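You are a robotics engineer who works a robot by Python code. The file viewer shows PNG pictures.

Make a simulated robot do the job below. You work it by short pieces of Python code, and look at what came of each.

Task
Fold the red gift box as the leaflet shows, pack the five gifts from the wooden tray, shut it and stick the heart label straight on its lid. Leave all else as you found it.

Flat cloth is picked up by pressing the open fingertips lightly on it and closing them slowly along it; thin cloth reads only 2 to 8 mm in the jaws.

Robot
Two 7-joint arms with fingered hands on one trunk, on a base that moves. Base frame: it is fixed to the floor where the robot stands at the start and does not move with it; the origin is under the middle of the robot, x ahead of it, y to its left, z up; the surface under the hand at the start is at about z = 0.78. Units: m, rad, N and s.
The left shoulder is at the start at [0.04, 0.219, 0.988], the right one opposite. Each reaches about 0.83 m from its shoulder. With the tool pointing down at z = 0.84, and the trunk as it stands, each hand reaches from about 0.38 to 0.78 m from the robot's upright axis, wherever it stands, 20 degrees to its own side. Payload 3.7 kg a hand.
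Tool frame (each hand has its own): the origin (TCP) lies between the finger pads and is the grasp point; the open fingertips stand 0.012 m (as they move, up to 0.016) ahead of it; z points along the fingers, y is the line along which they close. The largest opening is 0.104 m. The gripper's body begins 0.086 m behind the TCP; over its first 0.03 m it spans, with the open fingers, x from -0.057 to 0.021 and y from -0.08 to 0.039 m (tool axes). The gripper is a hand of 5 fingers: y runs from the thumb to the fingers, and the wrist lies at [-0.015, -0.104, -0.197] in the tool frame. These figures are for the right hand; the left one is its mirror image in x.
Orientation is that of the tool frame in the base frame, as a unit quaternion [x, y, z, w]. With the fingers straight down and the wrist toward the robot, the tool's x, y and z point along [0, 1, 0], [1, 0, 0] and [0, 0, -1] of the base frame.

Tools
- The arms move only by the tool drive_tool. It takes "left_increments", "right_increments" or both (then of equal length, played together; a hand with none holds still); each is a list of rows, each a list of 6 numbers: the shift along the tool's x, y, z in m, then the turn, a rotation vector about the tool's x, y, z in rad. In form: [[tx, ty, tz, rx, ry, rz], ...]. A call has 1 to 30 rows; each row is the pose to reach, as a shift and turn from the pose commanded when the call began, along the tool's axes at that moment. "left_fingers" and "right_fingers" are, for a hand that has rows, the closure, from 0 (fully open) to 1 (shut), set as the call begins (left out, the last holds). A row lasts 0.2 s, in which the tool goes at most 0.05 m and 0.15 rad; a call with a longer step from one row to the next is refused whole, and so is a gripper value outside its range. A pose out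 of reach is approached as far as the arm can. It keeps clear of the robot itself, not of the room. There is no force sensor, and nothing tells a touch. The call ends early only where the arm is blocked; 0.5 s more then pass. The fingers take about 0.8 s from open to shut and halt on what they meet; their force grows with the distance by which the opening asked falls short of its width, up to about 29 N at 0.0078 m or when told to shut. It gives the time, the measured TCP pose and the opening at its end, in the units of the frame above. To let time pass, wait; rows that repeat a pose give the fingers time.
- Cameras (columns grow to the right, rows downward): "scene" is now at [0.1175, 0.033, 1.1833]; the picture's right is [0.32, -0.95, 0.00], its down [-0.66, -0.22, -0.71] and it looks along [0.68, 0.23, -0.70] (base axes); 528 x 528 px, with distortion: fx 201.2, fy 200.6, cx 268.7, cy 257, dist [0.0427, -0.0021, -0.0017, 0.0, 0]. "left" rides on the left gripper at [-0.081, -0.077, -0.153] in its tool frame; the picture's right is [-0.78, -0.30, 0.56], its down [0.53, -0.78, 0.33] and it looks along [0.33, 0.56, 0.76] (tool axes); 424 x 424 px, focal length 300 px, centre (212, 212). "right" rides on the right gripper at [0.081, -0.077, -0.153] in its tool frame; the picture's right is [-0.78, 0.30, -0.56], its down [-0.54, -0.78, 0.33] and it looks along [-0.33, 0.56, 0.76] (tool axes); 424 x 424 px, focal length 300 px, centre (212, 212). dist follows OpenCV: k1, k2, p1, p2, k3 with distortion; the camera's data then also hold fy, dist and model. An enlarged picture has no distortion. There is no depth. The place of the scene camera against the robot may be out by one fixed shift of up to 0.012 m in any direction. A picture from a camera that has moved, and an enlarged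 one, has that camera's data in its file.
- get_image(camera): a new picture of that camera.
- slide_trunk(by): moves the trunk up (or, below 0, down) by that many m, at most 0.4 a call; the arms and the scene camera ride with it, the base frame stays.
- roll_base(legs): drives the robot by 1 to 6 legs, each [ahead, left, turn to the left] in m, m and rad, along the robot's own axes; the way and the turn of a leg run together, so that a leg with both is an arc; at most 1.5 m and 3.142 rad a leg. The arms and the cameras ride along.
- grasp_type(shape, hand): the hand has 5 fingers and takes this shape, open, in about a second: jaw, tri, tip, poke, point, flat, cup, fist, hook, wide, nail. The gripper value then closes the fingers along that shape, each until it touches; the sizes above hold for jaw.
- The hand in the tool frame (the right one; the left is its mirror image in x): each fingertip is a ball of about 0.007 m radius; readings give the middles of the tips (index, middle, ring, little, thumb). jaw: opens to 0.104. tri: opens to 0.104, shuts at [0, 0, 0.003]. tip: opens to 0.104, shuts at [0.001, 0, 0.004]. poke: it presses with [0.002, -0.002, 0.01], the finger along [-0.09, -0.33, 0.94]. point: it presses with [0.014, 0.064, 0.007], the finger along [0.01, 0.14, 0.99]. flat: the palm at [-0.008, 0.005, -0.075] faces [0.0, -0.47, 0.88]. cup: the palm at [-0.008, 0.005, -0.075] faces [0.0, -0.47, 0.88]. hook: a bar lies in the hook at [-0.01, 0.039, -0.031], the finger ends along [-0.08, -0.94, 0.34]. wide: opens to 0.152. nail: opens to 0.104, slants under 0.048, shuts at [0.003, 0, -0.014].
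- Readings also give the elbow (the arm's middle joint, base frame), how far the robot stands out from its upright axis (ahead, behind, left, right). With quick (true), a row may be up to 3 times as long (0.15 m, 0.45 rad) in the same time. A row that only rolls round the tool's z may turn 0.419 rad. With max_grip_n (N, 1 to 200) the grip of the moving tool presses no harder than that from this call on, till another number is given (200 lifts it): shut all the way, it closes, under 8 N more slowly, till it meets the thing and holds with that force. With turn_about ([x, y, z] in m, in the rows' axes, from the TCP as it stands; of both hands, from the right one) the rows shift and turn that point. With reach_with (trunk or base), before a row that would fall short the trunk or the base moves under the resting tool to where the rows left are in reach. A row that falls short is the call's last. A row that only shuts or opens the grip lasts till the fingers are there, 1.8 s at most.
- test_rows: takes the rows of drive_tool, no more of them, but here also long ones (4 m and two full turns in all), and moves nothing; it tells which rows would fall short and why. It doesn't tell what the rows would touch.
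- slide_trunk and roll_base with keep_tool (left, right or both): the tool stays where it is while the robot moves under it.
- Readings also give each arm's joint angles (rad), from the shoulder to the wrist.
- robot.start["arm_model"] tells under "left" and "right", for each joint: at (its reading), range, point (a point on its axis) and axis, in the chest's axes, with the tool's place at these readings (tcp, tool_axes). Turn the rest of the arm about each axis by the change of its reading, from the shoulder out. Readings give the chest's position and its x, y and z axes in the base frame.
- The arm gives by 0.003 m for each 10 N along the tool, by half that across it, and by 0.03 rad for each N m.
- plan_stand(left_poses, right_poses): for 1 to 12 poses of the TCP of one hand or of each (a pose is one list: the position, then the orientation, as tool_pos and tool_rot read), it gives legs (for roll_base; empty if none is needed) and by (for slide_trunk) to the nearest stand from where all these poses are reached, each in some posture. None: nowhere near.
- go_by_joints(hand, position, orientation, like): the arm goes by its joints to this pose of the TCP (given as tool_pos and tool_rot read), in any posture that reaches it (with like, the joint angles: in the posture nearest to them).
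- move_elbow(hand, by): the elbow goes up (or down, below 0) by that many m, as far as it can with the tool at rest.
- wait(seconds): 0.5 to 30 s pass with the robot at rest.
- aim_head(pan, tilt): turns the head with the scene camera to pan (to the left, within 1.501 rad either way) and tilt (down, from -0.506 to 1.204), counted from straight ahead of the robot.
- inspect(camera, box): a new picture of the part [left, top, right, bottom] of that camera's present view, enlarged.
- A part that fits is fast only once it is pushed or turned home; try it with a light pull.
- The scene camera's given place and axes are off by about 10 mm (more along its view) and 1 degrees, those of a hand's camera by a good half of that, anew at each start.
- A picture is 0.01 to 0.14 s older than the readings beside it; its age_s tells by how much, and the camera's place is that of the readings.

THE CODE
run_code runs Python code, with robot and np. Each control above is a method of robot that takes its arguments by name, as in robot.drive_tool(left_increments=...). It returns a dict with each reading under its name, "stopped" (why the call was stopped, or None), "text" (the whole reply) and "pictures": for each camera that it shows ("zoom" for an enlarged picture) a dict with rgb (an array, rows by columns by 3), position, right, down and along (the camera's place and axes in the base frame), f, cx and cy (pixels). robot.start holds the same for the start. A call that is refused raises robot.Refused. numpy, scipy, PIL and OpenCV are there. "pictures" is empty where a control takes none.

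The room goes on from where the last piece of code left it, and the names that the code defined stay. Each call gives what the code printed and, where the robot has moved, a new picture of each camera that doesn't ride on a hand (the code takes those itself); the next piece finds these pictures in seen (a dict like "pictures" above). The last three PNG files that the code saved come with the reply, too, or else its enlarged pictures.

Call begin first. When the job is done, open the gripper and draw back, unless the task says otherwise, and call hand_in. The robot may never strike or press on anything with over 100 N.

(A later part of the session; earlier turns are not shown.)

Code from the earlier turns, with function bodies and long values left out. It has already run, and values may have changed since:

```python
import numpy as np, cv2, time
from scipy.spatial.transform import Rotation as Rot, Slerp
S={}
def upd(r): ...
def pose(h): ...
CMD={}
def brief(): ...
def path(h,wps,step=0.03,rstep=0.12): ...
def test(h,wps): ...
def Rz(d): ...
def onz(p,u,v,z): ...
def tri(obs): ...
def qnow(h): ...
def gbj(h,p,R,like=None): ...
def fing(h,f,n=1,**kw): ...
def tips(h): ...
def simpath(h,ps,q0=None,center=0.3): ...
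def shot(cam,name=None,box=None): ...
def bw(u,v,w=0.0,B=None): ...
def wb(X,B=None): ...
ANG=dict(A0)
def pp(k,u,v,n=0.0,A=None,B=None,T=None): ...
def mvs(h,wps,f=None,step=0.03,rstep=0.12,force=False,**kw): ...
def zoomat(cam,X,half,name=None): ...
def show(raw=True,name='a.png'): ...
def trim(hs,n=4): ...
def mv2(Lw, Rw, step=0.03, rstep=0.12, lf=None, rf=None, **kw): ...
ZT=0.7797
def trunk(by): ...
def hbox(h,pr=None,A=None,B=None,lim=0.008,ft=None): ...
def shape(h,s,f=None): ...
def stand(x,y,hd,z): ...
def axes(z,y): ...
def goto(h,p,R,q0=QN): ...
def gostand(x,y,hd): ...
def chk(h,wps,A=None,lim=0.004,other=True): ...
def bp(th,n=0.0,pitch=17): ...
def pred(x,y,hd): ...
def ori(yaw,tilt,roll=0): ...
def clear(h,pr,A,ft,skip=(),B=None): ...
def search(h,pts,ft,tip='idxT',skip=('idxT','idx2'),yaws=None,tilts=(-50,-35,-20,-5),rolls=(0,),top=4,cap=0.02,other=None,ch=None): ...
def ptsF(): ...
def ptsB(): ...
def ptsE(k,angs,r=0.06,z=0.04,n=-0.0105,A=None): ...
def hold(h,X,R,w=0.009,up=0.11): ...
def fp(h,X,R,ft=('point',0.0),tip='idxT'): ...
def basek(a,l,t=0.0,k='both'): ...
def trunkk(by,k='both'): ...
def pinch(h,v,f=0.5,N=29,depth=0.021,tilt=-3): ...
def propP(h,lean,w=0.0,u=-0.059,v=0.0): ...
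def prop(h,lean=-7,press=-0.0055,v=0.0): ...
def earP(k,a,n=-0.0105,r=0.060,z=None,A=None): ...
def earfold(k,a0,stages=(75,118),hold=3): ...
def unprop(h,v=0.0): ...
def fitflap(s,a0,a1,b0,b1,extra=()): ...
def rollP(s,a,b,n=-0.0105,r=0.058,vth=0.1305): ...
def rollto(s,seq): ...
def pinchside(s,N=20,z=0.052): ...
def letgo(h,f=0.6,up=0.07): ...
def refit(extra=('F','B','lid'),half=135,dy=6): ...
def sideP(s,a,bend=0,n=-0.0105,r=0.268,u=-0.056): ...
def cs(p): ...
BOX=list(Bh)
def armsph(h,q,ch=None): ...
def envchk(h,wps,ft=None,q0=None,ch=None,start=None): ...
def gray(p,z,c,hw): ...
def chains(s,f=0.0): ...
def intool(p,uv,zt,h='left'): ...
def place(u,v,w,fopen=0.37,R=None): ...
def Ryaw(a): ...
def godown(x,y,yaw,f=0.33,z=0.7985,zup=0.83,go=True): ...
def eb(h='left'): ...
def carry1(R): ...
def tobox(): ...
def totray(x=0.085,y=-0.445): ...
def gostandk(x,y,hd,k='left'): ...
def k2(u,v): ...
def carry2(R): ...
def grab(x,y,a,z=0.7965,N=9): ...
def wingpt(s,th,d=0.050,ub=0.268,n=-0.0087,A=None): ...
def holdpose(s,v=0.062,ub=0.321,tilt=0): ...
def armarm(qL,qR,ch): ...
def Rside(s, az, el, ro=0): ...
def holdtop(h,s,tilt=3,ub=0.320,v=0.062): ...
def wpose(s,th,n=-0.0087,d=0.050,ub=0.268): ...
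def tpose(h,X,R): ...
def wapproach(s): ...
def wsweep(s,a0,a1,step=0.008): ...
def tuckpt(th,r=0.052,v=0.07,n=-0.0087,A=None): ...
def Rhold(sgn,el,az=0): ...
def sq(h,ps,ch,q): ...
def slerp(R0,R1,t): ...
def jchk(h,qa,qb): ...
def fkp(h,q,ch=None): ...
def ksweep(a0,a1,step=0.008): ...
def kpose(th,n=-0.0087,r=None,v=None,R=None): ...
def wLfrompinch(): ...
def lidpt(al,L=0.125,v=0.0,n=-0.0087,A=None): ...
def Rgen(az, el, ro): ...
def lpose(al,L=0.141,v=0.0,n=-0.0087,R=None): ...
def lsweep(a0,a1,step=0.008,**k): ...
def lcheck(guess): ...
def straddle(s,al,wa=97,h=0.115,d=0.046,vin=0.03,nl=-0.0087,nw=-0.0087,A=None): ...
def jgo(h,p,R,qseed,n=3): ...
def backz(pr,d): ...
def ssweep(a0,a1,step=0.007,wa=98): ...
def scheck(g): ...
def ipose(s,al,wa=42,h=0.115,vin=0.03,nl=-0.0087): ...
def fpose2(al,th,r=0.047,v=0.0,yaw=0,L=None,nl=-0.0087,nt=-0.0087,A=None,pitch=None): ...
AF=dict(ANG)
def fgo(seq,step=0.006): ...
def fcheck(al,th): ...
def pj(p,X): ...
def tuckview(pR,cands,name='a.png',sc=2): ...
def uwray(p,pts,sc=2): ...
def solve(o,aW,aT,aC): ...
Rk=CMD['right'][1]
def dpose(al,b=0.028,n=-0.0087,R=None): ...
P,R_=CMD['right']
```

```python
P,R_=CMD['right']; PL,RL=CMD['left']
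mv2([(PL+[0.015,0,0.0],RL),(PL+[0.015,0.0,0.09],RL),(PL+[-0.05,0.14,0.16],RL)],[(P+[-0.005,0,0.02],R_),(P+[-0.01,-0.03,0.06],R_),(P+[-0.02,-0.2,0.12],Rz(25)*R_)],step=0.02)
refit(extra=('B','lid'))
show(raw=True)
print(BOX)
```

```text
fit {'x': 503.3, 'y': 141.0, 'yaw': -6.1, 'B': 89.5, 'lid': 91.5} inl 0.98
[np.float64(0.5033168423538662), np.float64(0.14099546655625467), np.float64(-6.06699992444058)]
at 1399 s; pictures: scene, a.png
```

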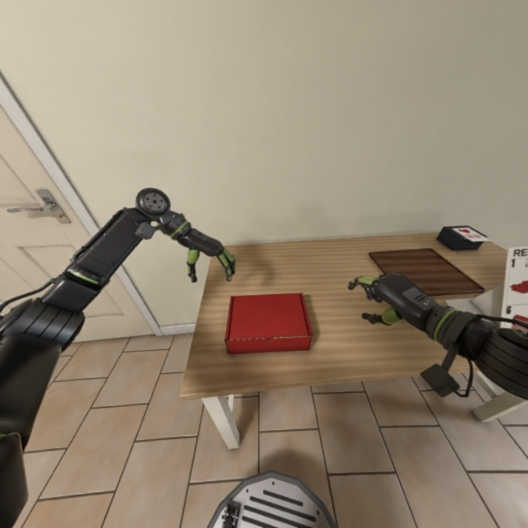

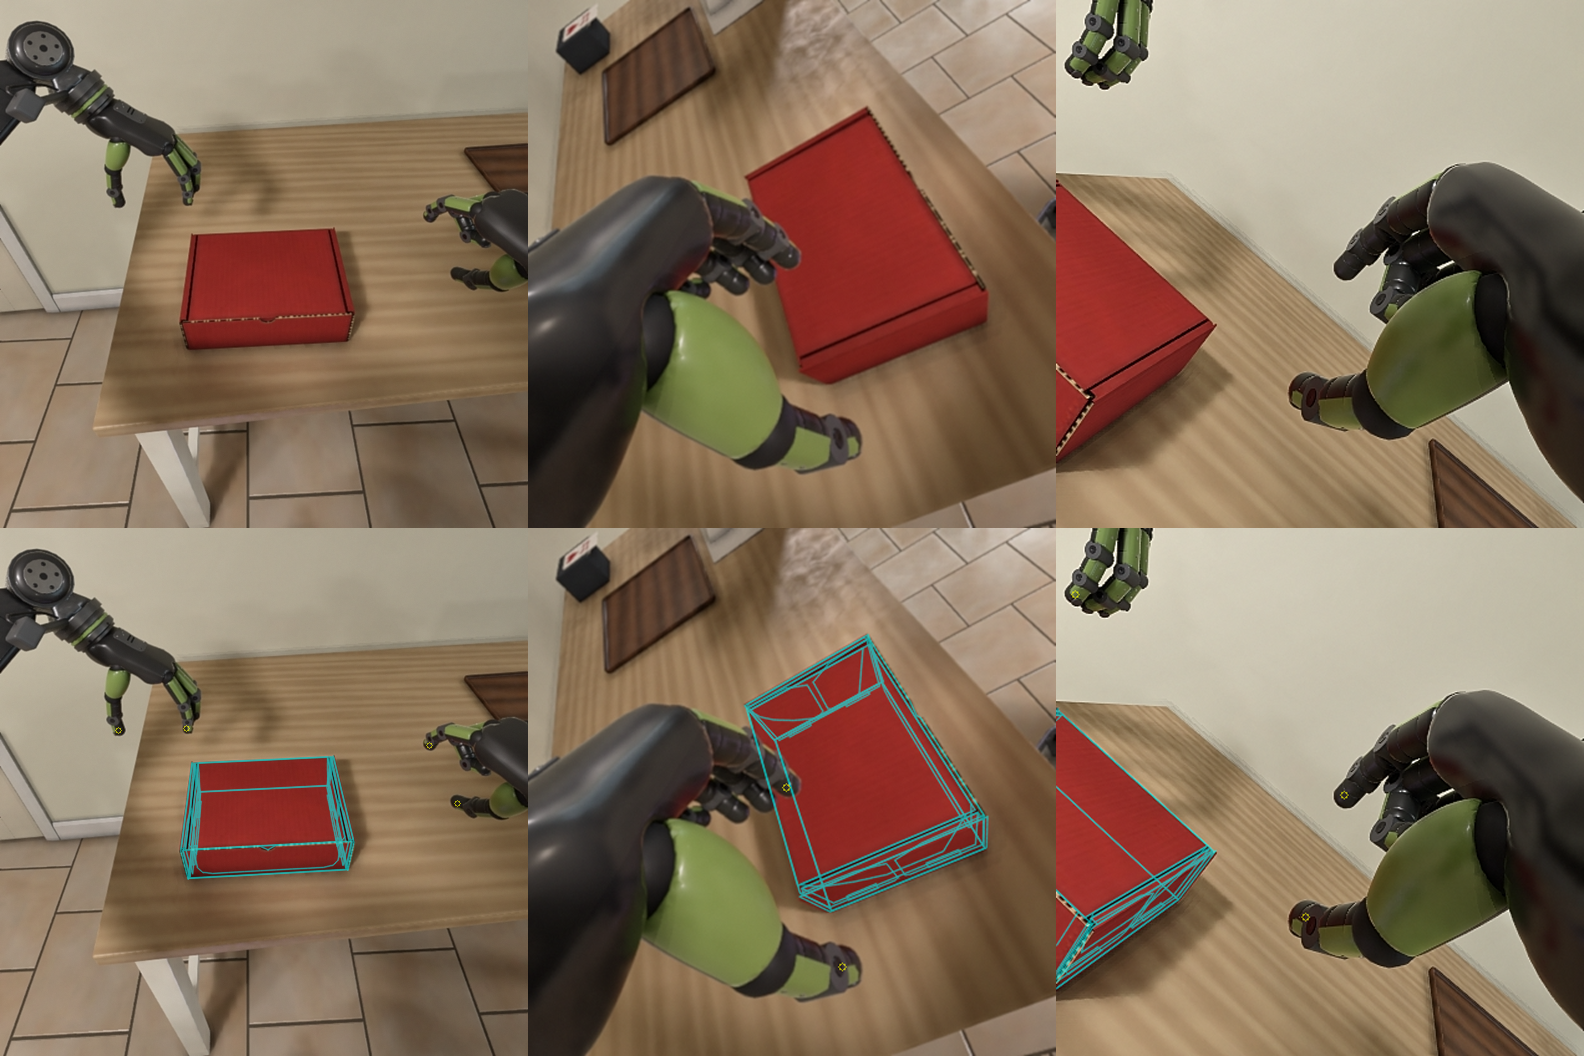

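```python
gostand(-0.40,0.21,-4)
x0,y0,h0=S['robot x, y, heading']
mv2([(np.array([x0+0.42,y0+0.22,0.98]),Ryaw(-50))],[(np.array([x0+0.40,y0-0.28,0.98]),Ryaw(35))])
gostand(-0.36,-0.75,-4)
robot.aim_head(pan=0.0,tilt=0.45)
brief()
z1=zoomat('scene',np.array([0.345,-0.80,0.84]),42,'a.png')
robot.aim_head(pan=-0.9,tilt=0.6)
p=shot('scene','b.png')
print(S['stands out'])
```

```text
base None [-0.3988, 0.2174, -0.075]
base None [-0.3659, -0.7475, -0.076]
t=1410.2 
 left: p=[ 0.0577 -0.5232  0.9798] z=[-0. -0. -1.] y=[ 0.64 -0.76 -0.  ] err=[0. 0. 0.]mm 0.0deg w=0.0795 el=[-0.1989, -0.2429, 1.0851]
 right: p=[ 0.0402 -1.0227  0.9806] z=[-0.  0. -1.] y=[ 0.81  0.58 -0.  ] err=[0. 0. 0.]mm 0.0deg w=0.0533 el=[-0.2696, -1.2744, 1.1872]
[0.481, 0.35, 0.594, 0.59]
at 1413 s; pictures: scene, a.png, b.png
```

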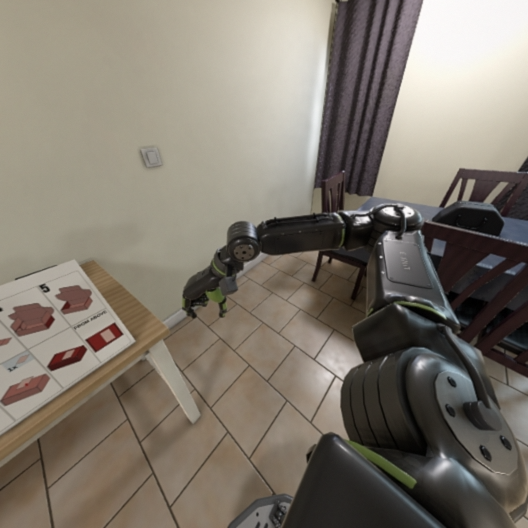

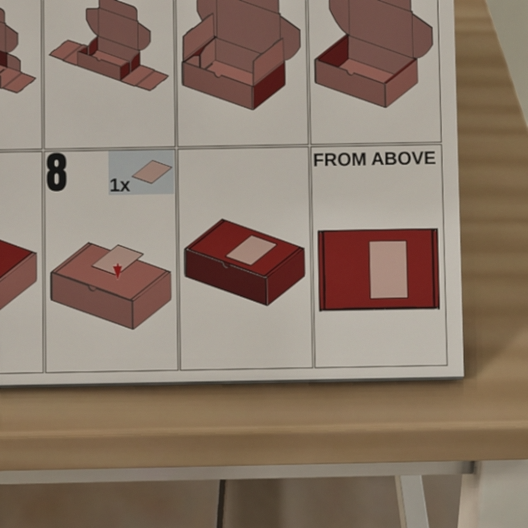

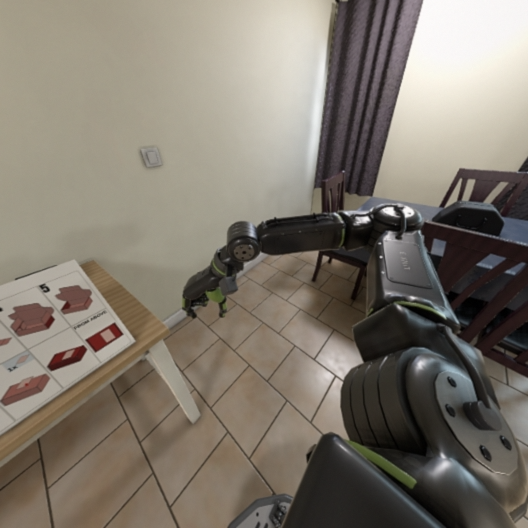

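```python
for nm,uv,z in (('far chair leg',(312,281),0),('far chair leg2',(352,300),0),('table leg foot',(196,420),0),('wall/floor',(186,316),0),('near chair top L',(425,223),0.95),('near chair top R',(527,246),0.95),('near chair top L',(425,223),0.85),('far chair top',(335,176),0.95)):
    print(nm,onz(p,*uv,z).round(2))
pr=shot('right','a.png')
robot.aim_head(pan=-1.45,tilt=0.75)
p2=shot('scene','b.png')
```

```text
far chair leg [ 0.24 -2.36  0.  ]
far chair leg2 [-0.17 -2.32  0.  ]
table leg foot [ 0.3  -0.95  0.  ]
wall/floor [ 0.94 -1.37  0.  ]
near chair top L [-0.39 -1.98  0.95]
near chair top R [-0.69 -1.93  0.95]
near chair top L [-0.41 -2.24  0.85]
far chair top [ 0.28 -2.66  0.95]
at 1414 s; pictures: scene, a.png, b.png
```

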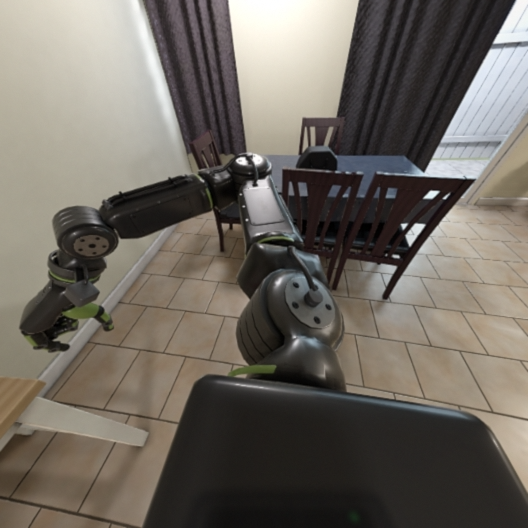

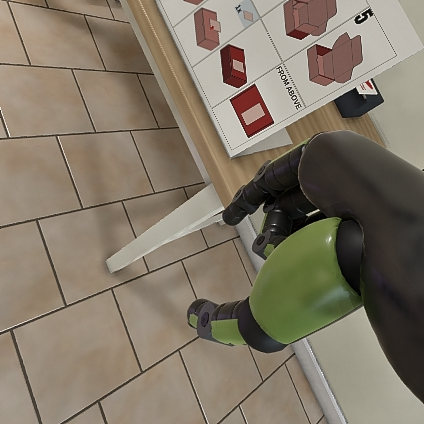

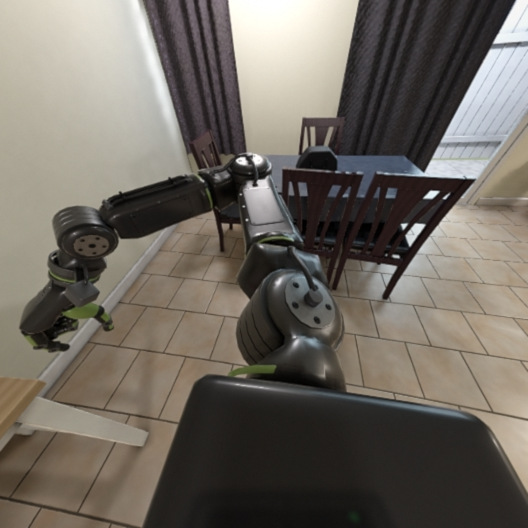

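```python
for uv in ((385,298),(333,290),(222,251),(146,440),(40,392),(165,237)):
    print(uv,onz(p2,*uv,0).round(2))
Xf=onz(p2,385,298,0)
for z in (0.9,0.95,1.0,1.05): print(z,onz(p2,470,181,z).round(2),onz(p2,376,173,z).round(2),onz(p2,283,168,z).round(2))
```

```text
(385, 298) [-1.2  -1.84  0.  ]
(333, 290) [-0.81 -1.91  0.  ]
(222, 251) [ 0.23 -2.37  0.  ]
(146, 440) [ 0.3  -0.95  0.  ]
(40, 392) [ 0.99 -1.14  0.  ]
(165, 237) [ 0.9  -2.58  0.  ]
0.9 [-1.31 -1.93  0.9 ] [-0.89 -2.06  0.9 ] [-0.36 -2.15  0.9 ]
0.95 [-1.2  -1.82  0.95] [-0.83 -1.93  0.95] [-0.36 -2.01  0.95]
1.0 [-1.1 -1.7  1. ] [-0.77 -1.8   1.  ] [-0.35 -1.87  1.  ]
1.05 [-0.99 -1.59  1.05] [-0.71 -1.67  1.05] [-0.35 -1.73  1.05]
at 1414 s; pictures: none, as the robot has not moved
```

```python
print(np.round(robot.start['arm_model']['right']['range'],2).tolist())
LC=np.array([[0.8628,-0.8214],[0.8535,-0.8971],[0.7397,-0.8842],[0.7473,-0.808]]); LZ=0.8565
lax=(LC[0]+LC[1]-LC[2]-LC[3]); lax/=np.linalg.norm(lax); LYAW=np.degrees(np.arctan2(lax[1],lax[0])); print(LYAW)
near=(LC[2]+LC[3])/2
def Rflip(az,pitch=0):
    a,e=np.radians([az,pitch])
    z=np.array([np.cos(a)*np.cos(e),np.sin(a)*np.cos(e),-np.sin(e)])
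    y=-np.array([np.cos(a)*np.sin(e),np.sin(a)*np.sin(e),np.cos(e)])
    return Rot.from_matrix(np.c_[np.cross(y,z),y,z])
PG=np.r_[near+0.010*lax,LZ]
rng=np.random.default_rng(0)
for st in [(0.10,-1.22,20),(0.15,-1.28,30),(0.05,-1.15,10),(0.22,-1.32,40)]:
  for az in (20,35):
    ch=stand(*st,1.15); R=Rflip(az); sols=[]
    for k in range(25):
        q0=np.array([rng.uniform(0,1.5),rng.uniform(0,1),rng.uniform(-1.5,0),rng.uniform(0.8,2),rng.uniform(-3,3),rng.uniform(-1.5,1.5),rng.uniform(-3,3)])
        r=sq('right',[(PG,R)],ch,q0)
        if r is not None and not any(np.abs(r[1][0][0]-s[1])[[4,5,6]].max()<0.7 for s in sols): sols.append((round(r[0],2),r[1][0][0].round(2),r[1][0][1].round(2)))
    sols.sort(key=lambda t:-t[0])
    print(st,az,sols[:3])
```

```text
[[-1.15, 2.97], [-0.4, 2.57], [-2.57, 2.57], [0.03, 2.51], [-2.86, 2.86], [-2.01, 2.01], [-3.0, 3.0]]
-6.543056337610377
(0.1, -1.22, 20) 20 []
(0.1, -1.22, 20) 35 []
(0.15, -1.28, 30) 20 []
(0.15, -1.28, 30) 35 [(0.04, array([ 1.23, -0.36, -1.68,  0.28, -2.54,  0.62,  1.15]), array([ 0.46, -1.2 ,  1.05])), (0.04, array([ 1.2 , -0.36, -1.55,  0.28,  0.48, -0.63, -2.03]), array([ 0.46, -1.2 ,  1.05]))]
(0.05, -1.15, 10) 20 []
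(0.05, -1.15, 10) 35 []
(0.22, -1.32, 40) 20 []
(0.22, -1.32, 40) 35 [(0.27, array([ 1.1 , -0.13, -1.34,  0.75,  0.15, -1.  , -1.84]), array([ 0.57, -1.24,  1.01])), (0.24, array([ 1.37, -0.17, -2.04,  0.75, -2.45,  0.88,  1.63]), array([ 0.58, -1.22,  1.08])), (0.04, array([ 0.82, -0.36, -0.42,  0.75,  2.58,  0.92,  0.84]), array([ 0.49, -1.23,  0.96]))]
at 1414 s; pictures: none, as the robot has not moved
```

```python
seeds=[np.array([0.6,0.3,-1.0,1.5,0.2,-1.0,-1.8]),np.array([0.9,0.3,-1.8,1.5,-2.3,0.9,1.5]),np.array([0.3,0.3,-0.4,1.5,-0.8,-0.9,-1.0]),np.array([0.3,0.2,-0.5,1.5,2.3,0.9,1.0])]
for st in [(0.30,-1.30,50),(0.38,-1.31,60),(0.45,-1.32,70),(0.30,-1.29,70),(0.2,-1.27,55)]:
  for az in (25,40):
   for zc in (1.12,1.22):
    ch=stand(*st,zc); R=Rflip(az); sols=[]
    for q0 in seeds:
        r=sq('right',[(PG-0.06*R.apply([0,0,1]),R),(PG,R)],ch,q0)
        if r is not None: sols.append((round(r[0],2),r[1][1][0].round(2),r[1][1][1].round(2)))
    sols.sort(key=lambda t:-t[0])
    print(st,az,zc,sols[:2])
```

```text
(0.3, -1.3, 50) 25 1.12 [(0.35, array([ 1.51, -0.02, -2.06,  1.21, -2.4 ,  1.35,  2.  ]), array([ 0.68, -1.16,  1.09])), (0.32, array([ 0.92, -0.01, -1.09,  1.21, -0.13, -1.55, -1.76]), array([ 0.64, -1.2 ,  0.94]))]
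(0.3, -1.3, 50) 25 1.22 [(0.35, array([ 0.89, -0.06, -1.28,  0.93, -0.1 , -1.32, -1.54]), array([ 0.62, -1.2 ,  1.03])), (0.34, array([ 0.86, -0.06, -1.23,  0.93, -0.15, -1.31, -1.57]), array([ 0.62, -1.2 ,  1.02]))]
(0.3, -1.3, 50) 40 1.12 [(0.45, array([ 0.94,  0.18, -1.2 ,  1.43,  0.04, -1.4 , -1.85]), array([ 0.69, -1.24,  0.94])), (0.44, array([ 1.02,  0.21, -1.32,  1.43,  0.12, -1.39, -1.76]), array([ 0.7 , -1.23,  0.96]))]
(0.3, -1.3, 50) 40 1.22 [(0.53, array([ 0.83,  0.13, -1.27,  1.19, -0.09, -1.17, -1.72]), array([ 0.66, -1.24,  1.01])), (0.52, array([ 0.79,  0.11, -1.2 ,  1.19, -0.14, -1.17, -1.77]), array([ 0.65, -1.25,  1.  ]))]
(0.38, -1.31, 60) 25 1.12 [(0.35, array([ 1.53,  0.03, -2.07,  1.38, -2.34,  1.54,  2.19]), array([ 0.74, -1.11,  1.1 ])), (0.22, array([ 0.66, -0.1 , -0.79,  1.38, -0.51, -1.69, -1.9 ]), array([ 0.65, -1.19,  0.88]))]
(0.38, -1.31, 60) 25 1.22 [(0.31, array([ 0.68, -0.04, -1.02,  1.13, -0.38, -1.52, -1.6 ]), array([ 0.67, -1.19,  0.98])), (0.3, array([ 1.3 , -0.04, -2.12,  1.13, -2.49,  1.42,  2.22]), array([ 0.72, -1.11,  1.13]))]
(0.38, -1.31, 60) 40 1.12 [(0.35, array([ 1.56,  0.18, -2.1 ,  1.61, -2.51,  1.42,  2.12]), array([ 0.78, -1.13,  1.11])), (0.33, array([ 0.63,  0.09, -0.87,  1.61, -0.32, -1.59, -2.02]), array([ 0.7 , -1.22,  0.87]))]
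(0.38, -1.31, 60) 40 1.22 [(0.5, array([ 0.61,  0.13, -1.05,  1.38, -0.32, -1.38, -1.76]), array([ 0.71, -1.23,  0.97])), (0.48, array([ 0.58,  0.11, -0.99,  1.38, -0.36, -1.37, -1.8 ]), array([ 0.7 , -1.24,  0.96]))]
(0.45, -1.32, 70) 25 1.12 [(0.26, array([ 1.55,  0.06, -2.09,  1.46, -2.25,  1.67,  2.35]), array([ 0.78, -1.06,  1.11])), (0.13, array([ 0.52, -0.18, -0.63,  1.47, -0.76, -1.76, -1.95]), array([ 0.66, -1.18,  0.86]))]
(0.45, -1.32, 70) 25 1.22 [(0.31, array([ 1.3 ,  0.  , -2.11,  1.22, -2.42,  1.58,  2.35]), array([ 0.76, -1.07,  1.13])), (0.23, array([ 0.52, -0.09, -0.8 ,  1.22, -0.62, -1.62, -1.64]), array([ 0.69, -1.19,  0.95]))]
(0.45, -1.32, 70) 40 1.12 [(0.31, array([ 1.57,  0.19, -2.11,  1.69, -2.43,  1.58,  2.27]), array([ 0.82, -1.08,  1.11])), (0.28, array([ 0.45, -0.03, -0.69,  1.7 , -0.59, -1.67, -2.11]), array([ 0.7 , -1.21,  0.84]))]
(0.45, -1.32, 70) 40 1.22 [(0.39, array([ 0.41,  0.05, -0.82,  1.47, -0.56, -1.48, -1.83]), array([ 0.72, -1.23,  0.94])), (0.38, array([ 0.41,  0.04, -0.81,  1.47, -0.57, -1.47, -1.84]), array([ 0.72, -1.23,  0.93]))]
(0.3, -1.29, 70) 25 1.12 [(0.34, array([ 1.55,  0.49, -2.07,  1.65, -2.46,  1.55,  2.2 ]), array([ 0.74, -1.1 ,  1.1 ])), (0.33, array([ 0.46,  0.08, -0.4 ,  1.65, -0.58, -1.61, -2.14]), array([ 0.59, -1.19,  0.85]))]
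(0.3, -1.29, 70) 25 1.22 [(0.48, array([ 0.41,  0.15, -0.52,  1.42, -0.56, -1.42, -1.86]), array([ 0.6 , -1.21,  0.94])), (0.45, array([ 0.43,  0.18, -0.57,  1.42, -0.52, -1.44, -1.83]), array([ 0.61, -1.21,  0.94]))]
(0.3, -1.29, 70) 40 1.12 [(0.35, array([ 0.5 ,  0.43, -0.63,  1.82, -0.2 , -1.56, -2.05]), array([ 0.69, -1.23,  0.87])), (0.28, array([ 0.65,  0.57, -0.88,  1.82, -0.05, -1.58, -1.84]), array([ 0.73, -1.22,  0.91]))]
(0.3, -1.29, 70) 40 1.22 [(0.58, array([ 0.41,  0.42, -0.73,  1.6 , -0.29, -1.32, -1.86]), array([ 0.67, -1.24,  0.96])), (0.53, array([ 0.5 ,  0.5 , -0.89,  1.6 , -0.21, -1.35, -1.75]), array([ 0.7 , -1.24,  0.98]))]
(0.2, -1.27, 55) 25 1.12 [(0.42, array([ 0.82,  0.25, -0.86,  1.34, -0.13, -1.45, -1.92]), array([ 0.59, -1.21,  0.92])), (0.38, array([ 0.96,  0.34, -1.11,  1.34,  0.05, -1.45, -1.75]), array([ 0.62, -1.21,  0.95]))]
(0.2, -1.27, 55) 25 1.22 [(0.61, array([ 0.81,  0.24, -1.08,  1.08, -0.12, -1.22, -1.67]), array([ 0.58, -1.21,  1.01])), (0.59, array([ 0.75,  0.2 , -0.93,  1.08, -0.22, -1.21, -1.75]), array([ 0.57, -1.21,  1.  ]))]
(0.2, -1.27, 55) 40 1.12 [(0.61, array([ 1.03,  0.54, -1.28,  1.51,  0.22, -1.23, -1.79]), array([ 0.66, -1.25,  0.98])), (0.59, array([ 0.96,  0.51, -1.17,  1.51,  0.17, -1.25, -1.86]), array([ 0.65, -1.25,  0.96]))]
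(0.2, -1.27, 55) 40 1.22 [(0.81, array([ 0.83,  0.43, -1.21,  1.27,  0.01, -1.04, -1.75]), array([ 0.62, -1.25,  1.03])), (0.81, array([ 0.78,  0.41, -1.11,  1.27, -0.03, -1.04, -1.82]), array([ 0.62, -1.25,  1.01]))]
at 1414 s; pictures: none, as the robot has not moved
```

```python
robot.aim_head(pan=0.0,tilt=0.6)
gostand(-0.50,-0.75,-4)
trunk(1.22-S['chest position'][2])
shape('left','jaw',0.6)
QP=np.array([-0.24,0.31,-0.35,0.59,0.32,-0.29,0.04])
p_,R_=fkp('left',QP); print(p_)
qa=qnow('left')
for i,t in enumerate((0.35,0.7,1.0)):
    q=qa+(QP-qa)*t; p_,R_=fkp('left',q)
    gbj('left',p_,R_,like=[float(v) for v in q])
print(qnow('left').round(2))
x0,y0,h0=S['robot x, y, heading']
def loc(a,l,z): 
    x0,y0,h0=S['robot x, y, heading']; return np.array([x0,y0,z])+Rz(np.degrees(h0)).apply([a,l,0])
Rr0=Rflip(np.degrees(h0)-10)
jgo('right',loc(0.55,-0.2,1.02),Rr0,np.array([0.6,0.4,-1.1,1.6,0.0,-1.1,-1.75]),n=4)
brief(); print(S['stands out'])
```

```text
base None [-0.4998, -0.747, -0.074]
trunk None [-0.4991, -0.7486, 1.2193]
[-0.4491 -0.4008  0.4161]
None []
None []
None []
[-0.25  0.31 -0.36  0.61  0.3  -0.29  0.07]
None []
None []
None []
None []
right [ 1.1   0.77 -1.36  2.1   0.3  -1.52 -1.69]
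t=1431.8 
 left: p=[-0.4467 -0.4004  0.4191] z=[-0.57  0.17 -0.8 ] y=[ 0.81 -0.05 -0.59] err=[4.3 0.7 1.1]mm 0.1deg w=0.0419 el=[-0.5012, -0.4358, 0.9203]
 right: p=[ 0.0333 -0.9859  1.0193] z=[ 0.97 -0.24 -0.  ] y=[-0. -0. -1.] err=[0. 0. 0.]mm 0.0deg w=0.0533 el=[-0.2735, -1.1937, 1.1103]
[0.564, 0.302, 0.402, 0.493]
at 1432 s; pictures: scene
```

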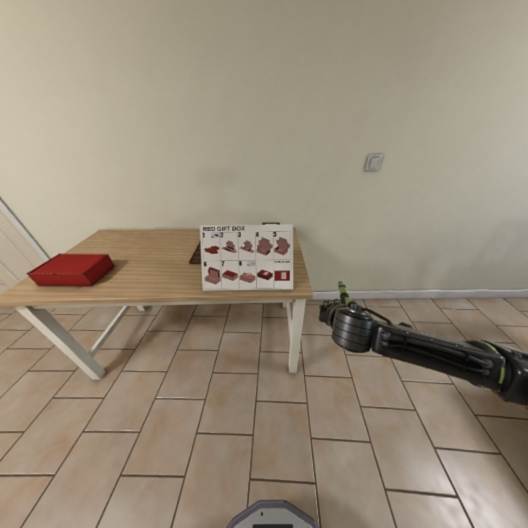

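```python
gostand(-0.12,-1.32,22)
p=shot('scene','a.png')
gostand(0.11,-1.39,55)
robot.aim_head(pan=0.0,tilt=0.7)
brief()
```

```text
base None [-0.1134, -1.3202, 0.4]
base None [0.1104, -1.3911, 0.949]
t=1440.4 
 left: p=[-0.1598 -1.1661  0.4174] z=[-0.44 -0.4  -0.8 ] y=[ 0.46  0.66 -0.59] err=[0. 0. 0.]mm 0.0deg w=0.0419 el=[-0.1567, -1.2297, 0.9201]
 right: p=[ 0.5904 -1.0595  1.0195] z=[ 0.71  0.7  -0.  ] y=[ 0.   -0.01 -1.  ] err=[0. 0. 0.]mm 0.0deg w=0.0533 el=[0.6093, -1.4296, 1.1116]
at 1441 s; pictures: scene, a.png
```

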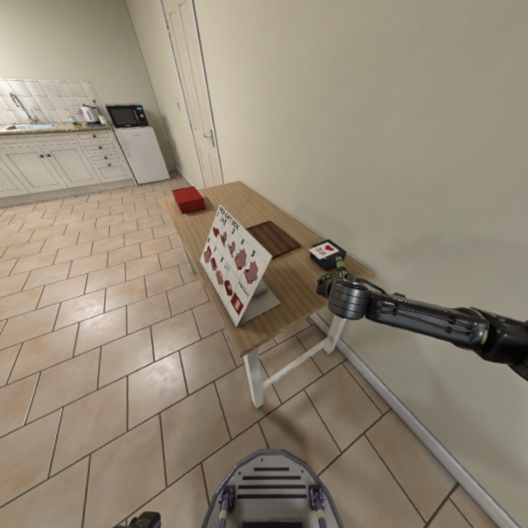

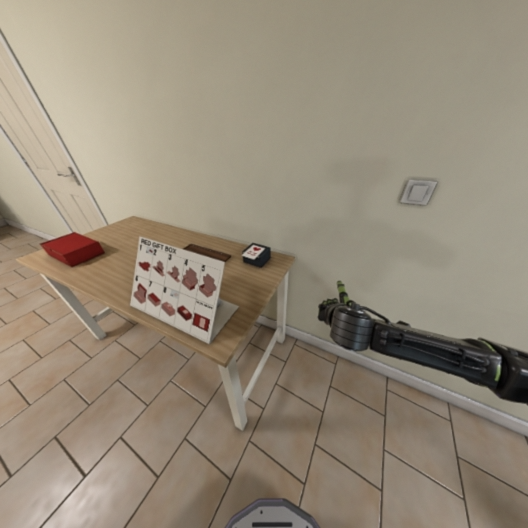

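```python
gostand(0.18,-1.30,55)
RG=Rflip(33)
wps=[(PG-0.11*RG.apply([0,0,1])+[0,0,0.06],RG),(PG-0.09*RG.apply([0,0,1])+[0,0,0.01],RG)]
c=envchk('right',wps,ft=('tip',0.6))
print(test('right',wps+[(PG,RG)]).split('\n')[0])
if c and c>0.03:
    mvs('right',wps,f=0.68); trim('right',2)
    brief(); print(qnow('right').round(2))
    V1=shot('right','a.png')
    V1z=zoomat('right',np.r_[near+0.04*lax,LZ],105,'b.png')
    V2=zoomat('scene',np.r_[near+0.04*lax,LZ-0.02],30,'c.png')
```

```text
base None [0.1786, -1.2964, 0.953]
right: leaflet-hand 0.041 leaflet-arm 0.048 box/table-arm 0.146 margin 0.49 elbow [ 0.61 -1.25  1.04]
every row is in reach
t=1446.6 
 left: p=[-0.0892 -1.0741  0.4182] z=[-0.44 -0.4  -0.8 ] y=[ 0.46  0.66 -0.59] err=[-0.4 -0.3 -0.2]mm 0.1deg w=0.0419 el=[-0.0847, -1.1357, 0.9187]
 right: p=[ 0.6781 -0.8952  0.8705] z=[0.84 0.54 0.  ] y=[ 0.  0. -1.] err=[-0.4  0.   0.8]mm 0.1deg w=0.0342 el=[0.6123, -1.2562, 1.0448]
[ 0.94  0.4  -1.45  1.43  0.06 -1.34 -1.48]
at 1447 s; pictures: scene, a.png, b.png, c.png
```

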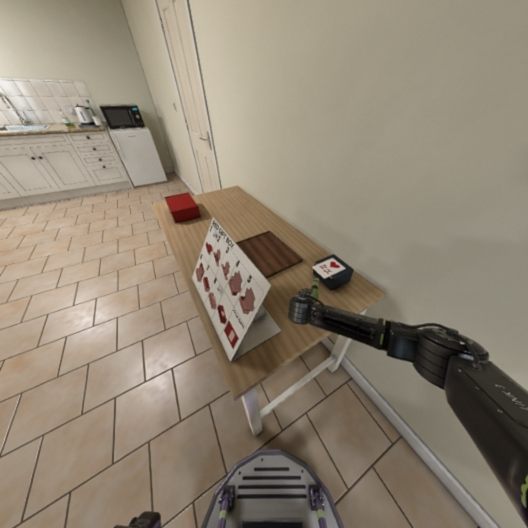

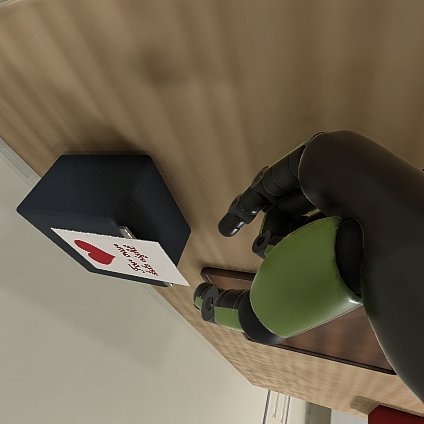

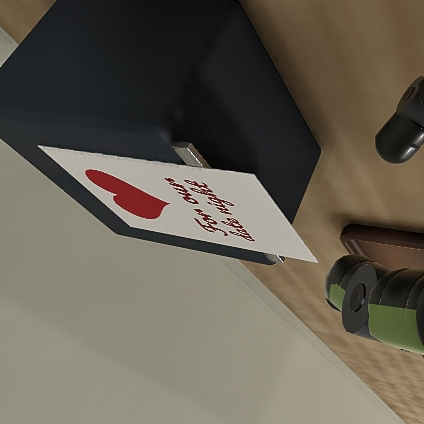

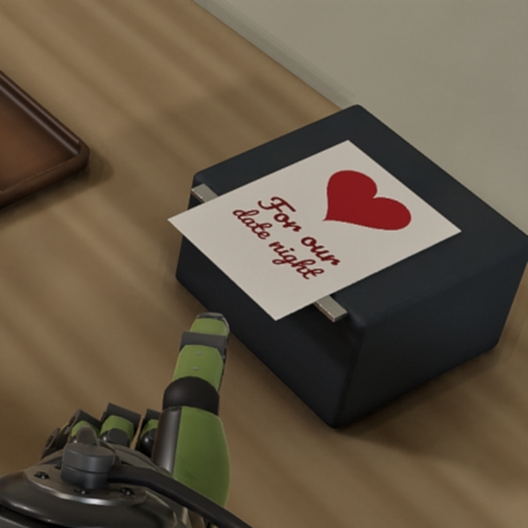

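```python
pts={'NL':((168,219),(318,262)),'NR':((276,320),(254,173)),'FR':((461,232),(39,147)),'FL':((348,140),(135,230)),'barR':((334,319),(186,145)),'barL':((192,189),(283,261)),'botFL':((177,282),(321,152))}
LP={}
for k,(a_,b_) in pts.items():
    X,e=tri([(V2,*a_),(V1z,*b_)]); LP[k]=X; print(k,X.round(4),e)
print(np.linalg.norm(LP['NL']-LP['NR']),np.linalg.norm(LP['NR']-LP['FR']),np.linalg.norm(LP['NL']-LP['FL']))
ax=(LP['FL']+LP['FR']-LP['NL']-LP['NR']); print(np.degrees(np.arctan2(ax[1],ax[0]))); ax/=np.linalg.norm(ax)
nm=(LP['NL']+LP['NR'])/2; print(nm)
for k in ('barR','barL','botFL'): print(k,((LP[k]-nm)@ax).round(4))
print(onz(V2,337,429,ZT).round(4),((onz(V2,337,429,ZT)-nm)@ax).round(4))
```

```text
NL [ 0.7517 -0.8069  0.855 ] [1.5, 1.5]
NR [ 0.7449 -0.8816  0.8533] [1.3, 1.3]
FR [ 0.8581 -0.894   0.854 ] [1.2, 1.2]
FL [ 0.8636 -0.8187  0.8558] [2.6, 2.6]
barR [ 0.7694 -0.8954  0.8509] [0.5, 0.5]
barL [ 0.7779 -0.7973  0.8531] [1.5, 1.5]
botFL [ 0.7818 -0.7961  0.7855] [1.2, 1.2]
0.07495557465645122 0.11388544124967095 0.11246891461968321
-6.114161747129061
[ 0.7483 -0.8443  0.8542]
barR 0.0264
barL 0.0244
botFL 0.0277
[ 0.7785 -0.9073  0.7797] 0.0363
at 1447 s; pictures: none, as the robot has not moved
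```

```python
zt=RG.apply([0,0,1])
PG=nm+0.0115*ax-0.003*zt; PG[2]=0.8548
mvs('right',[(PG-0.04*zt,RG)],step=0.015,f=0.72); trim('right',3)
brief()
V3=zoomat('right',nm+0.03*ax,105,'a.png')
V4=zoomat('scene',nm+0.02*ax,24,'b.png')
print(np.array(S['right_fingertips']).round(4))
```

```text
t=1449.3 
 left: p=[-0.0892 -1.074   0.4182] z=[-0.44 -0.4  -0.8 ] y=[ 0.46  0.66 -0.59] err=[-0.4 -0.2 -0.2]mm 0.1deg w=0.0419 el=[-0.0847, -1.1357, 0.9187]
 right: p=[ 0.7238 -0.8684  0.8555] z=[0.84 0.55 0.01] y=[ 0.  0. -1.] err=[ 0.3  0.6 -0.6]mm 0.1deg w=0.0294 el=[0.603, -1.2392, 1.0478]
[[-0.0005  0.0205  0.004 ]
 [-0.0096 -0.0047 -0.0472]
 [-0.0244 -0.0068 -0.0549]
 [-0.0365 -0.0084 -0.0625]
 [-0.0006 -0.0227  0.0033]]
at 1449 s; pictures: scene, a.png, b.png
```

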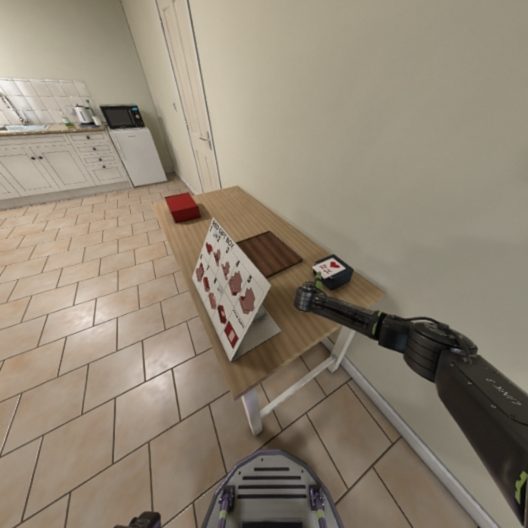

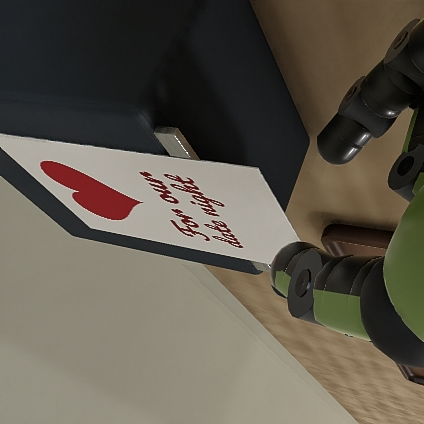

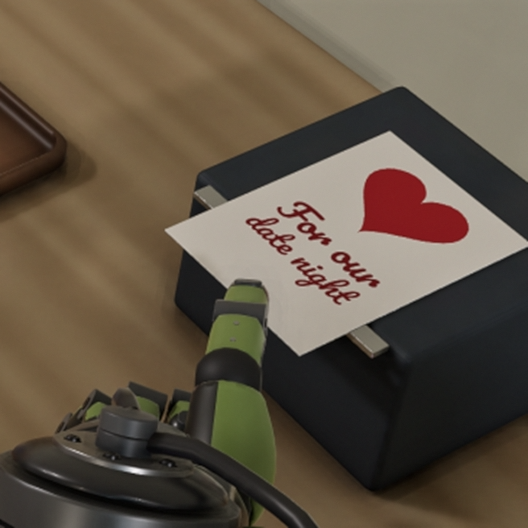

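```python
print(tri([(V1z,254,173),(V3,258,168)]),tri([(V1z,135,230),(V3,92,228)]),tri([(V1z,168,205),(V3,141,203)]))
print(tri([(V4,300,356),(V3,258,168)]),tri([(V4,390,131),(V3,92,228)]),tri([(V4,359,232),(V3,141,203)]))
print(pj(V4,tips('right')[4]),pj(V3,tips('right')[4]),pj(V3,tips('right')[0]))
```

```text
(array([ 0.7391, -0.8861,  0.8563]), [0.4, 0.4]) (array([ 0.932 , -0.7567,  0.8297]), [0.2, 0.2]) (array([ 0.8044, -0.8566,  0.8578]), [0.0, 0.0])
(array([ 0.7425, -0.8833,  0.8557]), [1.6, 1.6]) (array([ 0.8654, -0.8188,  0.8549]), [1.5, 1.5]) (array([ 0.8103, -0.8518,  0.8555]), [0.8, 0.8])
[238.3525 306.1114] [299.2663 271.7271] [337.4996 148.5632]
at 1449 s; pictures: none, as the robot has not moved
```

```python
PG=nm+0.0105*ax-0.003*zt; PG[2]=0.8555
mvs('right',[(PG,RG)],step=0.008); trim('right',3)
brief()
V5=zoomat('right',nm+0.03*ax,115,'c.png')
fing('right',0.9,n=2,max_grip_n=15)
fing('right',1.0,n=3,max_grip_n=15)
brief()
V6=zoomat('right',nm+0.03*ax,115,'a.png')
V7=zoomat('scene',nm+0.03*ax,28,'b.png')
```

```text
t=1452.4 
 left: p=[-0.0892 -1.074   0.4182] z=[-0.44 -0.4  -0.8 ] y=[ 0.46  0.66 -0.59] err=[-0.4 -0.2 -0.2]mm 0.1deg w=0.0419 el=[-0.0847, -1.1357, 0.9187]
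 right: p=[ 0.7562 -0.8472  0.8574] z=[ 0.84  0.55 -0.01] y=[-0.   -0.01 -1.  ] err=[-0.6 -0.4 -0.5]mm 0.1deg w=0.0294 el=[0.594, -1.2199, 1.056]
t=1455.3 
 left: p=[-0.0892 -1.074   0.4182] z=[-0.44 -0.4  -0.8 ] y=[ 0.46  0.66 -0.59] err=[-0.4 -0.2 -0.2]mm 0.1deg w=0.0419 el=[-0.0832, -1.1353, 0.9224]
 right: p=[ 0.7574 -0.8462  0.8574] z=[ 0.84  0.55 -0.01] y=[-0.   -0.01 -1.  ] err=[ 0.6  0.6 -0.5]mm 0.1deg w=0.0001 el=[0.594, -1.2199, 1.056]
at 1455 s; pictures: scene, c.png, a.png, b.png
```

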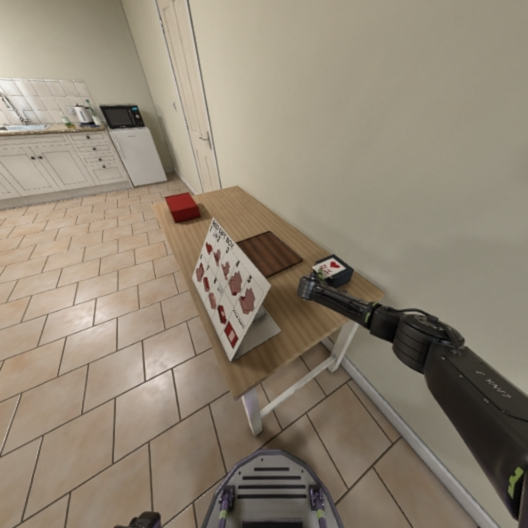

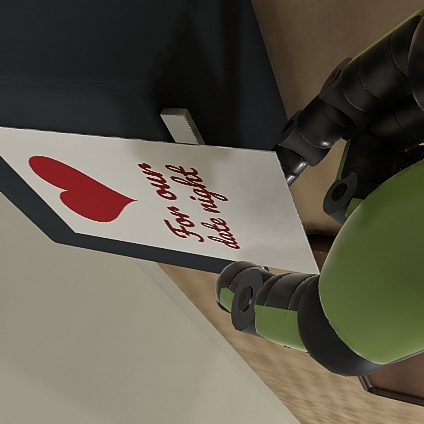

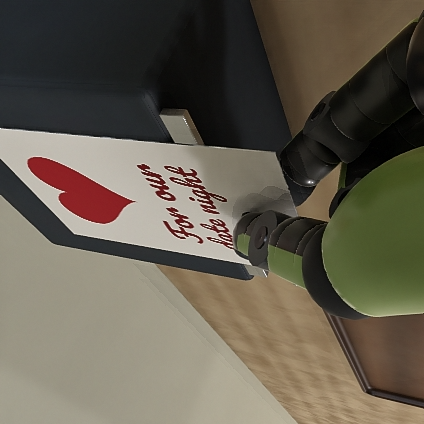

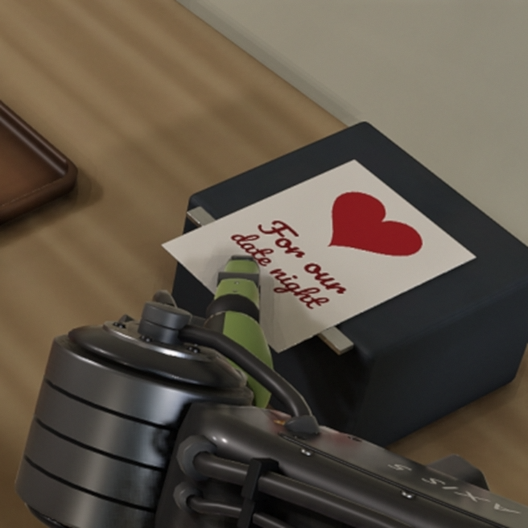

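```python
P0_,R0_=CMD['right']
mvs('right',[(P0_-0.012*ax+[0,0,0.001],R0_)],step=0.004)
brief()
V6=zoomat('right',nm+0.03*ax,135,'a.png')
V7=zoomat('scene',nm+0.03*ax,28,'b.png')
```

```text
t=1456.5 
 left: p=[-0.0892 -1.074   0.4182] z=[-0.44 -0.4  -0.8 ] y=[ 0.46  0.66 -0.59] err=[-0.4 -0.2 -0.2]mm 0.1deg w=0.0419 el=[-0.0854, -1.1338, 0.9228]
 right: p=[ 0.7457 -0.8453  0.8584] z=[ 0.84  0.55 -0.  ] y=[-0. -0. -1.] err=[ 0.8  0.2 -0.4]mm 0.1deg w=0.0001 el=[0.5955, -1.2202, 1.0597]
at 1457 s; pictures: scene, a.png, b.png
```

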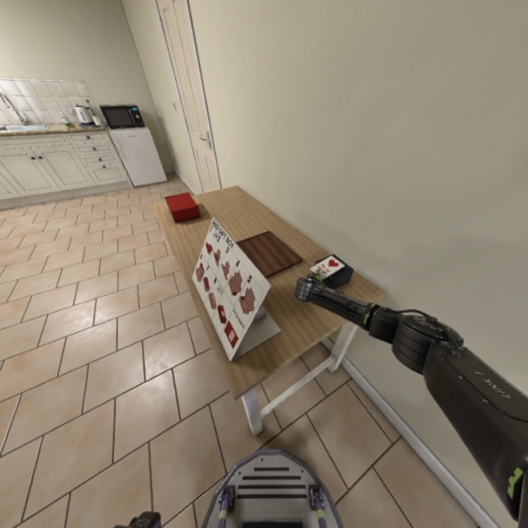

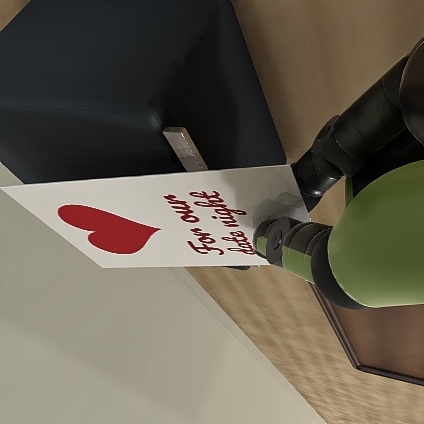

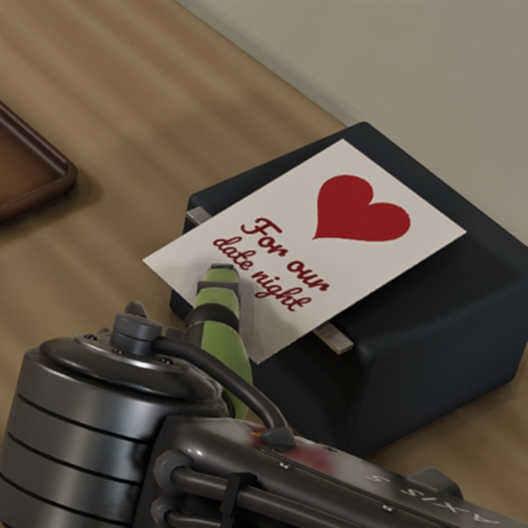

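```python
P0_,R0_=CMD['right']
wps=[(P0_-0.008*ax+[0,0,0.03],R0_),(P0_-0.03*zt+[0,-0.02,0.07],R0_)]
envchk('right',wps,ft=('tip',1.0))
mvs('right',wps,step=0.01)
upd(robot.wait(seconds=1))
brief()
Pn,Rn=pose('right')
V6=zoomat('right',Pn+0.04*ax,150,'a.png')
V7=zoomat('scene',Pn+0.04*ax,30,'b.png')
```

```text
right: leaflet-hand 0.060 leaflet-arm 0.066 box/table-arm 0.155 margin 0.68 elbow [ 0.63 -1.25  1.07]
t=1460.0 
 left: p=[-0.0891 -1.0741  0.4183] z=[-0.45 -0.4  -0.8 ] y=[ 0.46  0.66 -0.59] err=[-0.3 -0.3 -0.1]mm 0.1deg w=0.0419 el=[-0.0854, -1.1338, 0.9228]
 right: p=[ 0.7201 -0.8825  0.928 ] z=[ 0.84  0.55 -0.  ] y=[-0. -0. -1.] err=[ 0.4 -0.7 -0.8]mm 0.1deg w=0.0001 el=[0.6327, -1.256, 1.0754]
at 1460 s; pictures: scene, a.png, b.png
```

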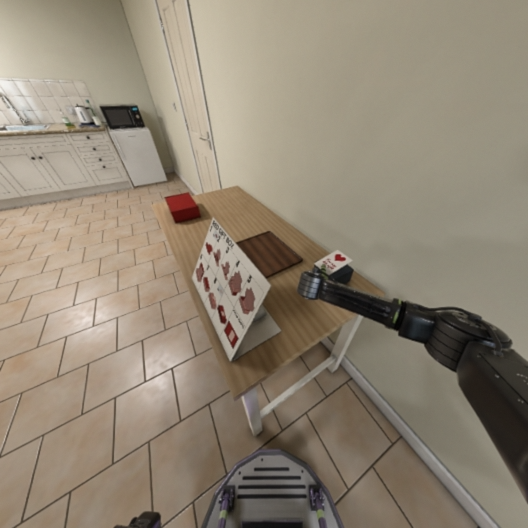

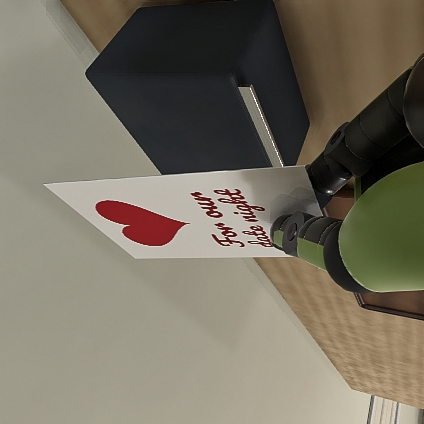

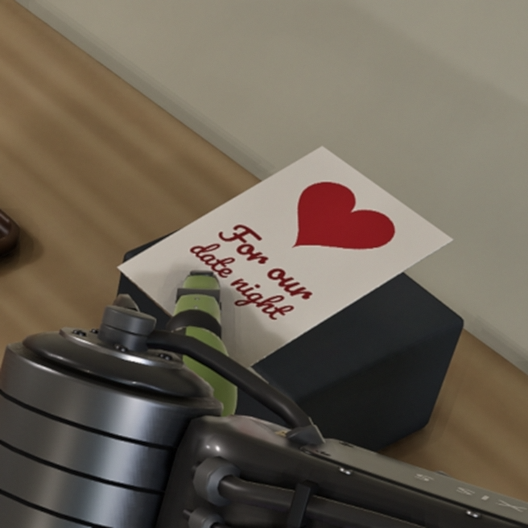

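```python
from scipy.optimize import least_squares
LL,LW=0.1135,0.0755
LCOR={'FL':(LL/2,LW/2,0),'FR':(LL/2,-LW/2,0),'NL':(-LL/2,LW/2,0),'NR':(-LL/2,-LW/2,0)}
def labfit(obs,X0,R0):
    def f(x):
        R=Rot.from_rotvec(x[3:6])*R0; X=X0+x[:3]; r=[]
        for p,k,uv in obs:
            c=np.array(LCOR[k])*[1+x[6],1+x[7],1]
            P=X+R.apply(c); q=pj(p,P)
            r+=list((q-uv)/p['f']*np.linalg.norm(P-np.array(p['position']))*1000)
        return r+[x[6]*30,x[7]*30]
    s=least_squares(f,np.zeros(8))
    print('res mm',np.round(s.fun,1),'size',round(LL*(1+s.x[6]),4),round(LW*(1+s.x[7]),4))
    return X0+s.x[:3],Rot.from_rotvec(s.x[3:6])*R0
obs=[(V6,'FR',(43,184)),(V6,'FL',(134,258)),(V6,'NR',(305,165)),(V7,'FR',(454,239)),(V7,'FL',(322,146)),(V7,'NL',(118,268)),(V7,'NR',(251,367))]
XL,RLb=labfit(obs,Pn+0.045*ax,Rz(-6))
LT_X=Rn.inv().apply(XL-Pn); LT_R=Rn.inv()*RLb
print(XL,RLb.as_euler('ZYX',degrees=True),LT_X.round(4))
print('pinch in label frame',RLb.inv().apply(Pn+Rn.apply([0,0,0.003])-XL).round(4))
print(np.array(S['right_fingertips']).round(4))
```

```text
res mm [-1.4 -0.9 -0.8  0.7 -3.8  2.1 -0.8  0.1 -1.3  0.8 -0.   0.3 -2.7  2.6  1.  -0.9] size 0.1173 0.0733
[ 0.7642 -0.8902  0.9377] [-3.2251 -6.9802  0.1357] [ 0.0306 -0.0098  0.0327]
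pinch in label frame [-0.0429  0.007  -0.0046]
[[ 0.0021  0.0055  0.0042]
 [-0.0094 -0.0023 -0.0575]
 [-0.0249 -0.0035 -0.0651]
 [-0.0368 -0.0058 -0.0699]
 [ 0.     -0.0028  0.0029]]
at 1460 s; pictures: none, as the robot has not moved
```

```python
wps=[(loc(0.56,-0.2,1.0),Rflip(42))]
envchk('right',wps,ft=('tip',1.0))
mvs('right',wps,step=0.02)
gostand(0.11,-1.39,55)
gostand(0.11,-1.39,22)
gostand(-0.12,-1.32,-4)
gostand(-0.45,-0.75,-4)
gostand(-0.45,0.05,-4)
robot.aim_head(pan=0.0,tilt=0.6)
brief()
Pn,Rn=pose('right')
V6=zoomat('right',Pn+Rn.apply(LT_X),150,'a.png')
```

```text
right: leaflet-hand 0.064 leaflet-arm 0.071 box/table-arm 0.224 margin 0.50 elbow [ 0.67 -1.32  1.11]
base None [0.116, -1.392, 0.952]
base None [0.1116, -1.3899, 0.381]
base None [-0.1174, -1.3243, -0.069]
base None [-0.4411, -0.7498, -0.056]
base None [-0.4516, 0.0492, -0.062]
t=1477.2 
 left: p=[-0.4009  0.3988  0.4185] z=[-0.57  0.17 -0.8 ] y=[ 0.81 -0.04 -0.59] err=[0. 0. 0.]mm 0.0deg w=0.0419 el=[-0.4522, 0.3656, 0.9198]
 right: p=[ 0.0968 -0.1797  0.9963] z=[ 0.96 -0.28  0.  ] y=[ 0.  0. -1.] err=[0. 0. 0.]mm 0.0deg w=0.0001 el=[-0.2119, -0.3765, 1.1005]
at 1478 s; pictures: scene, a.png
```

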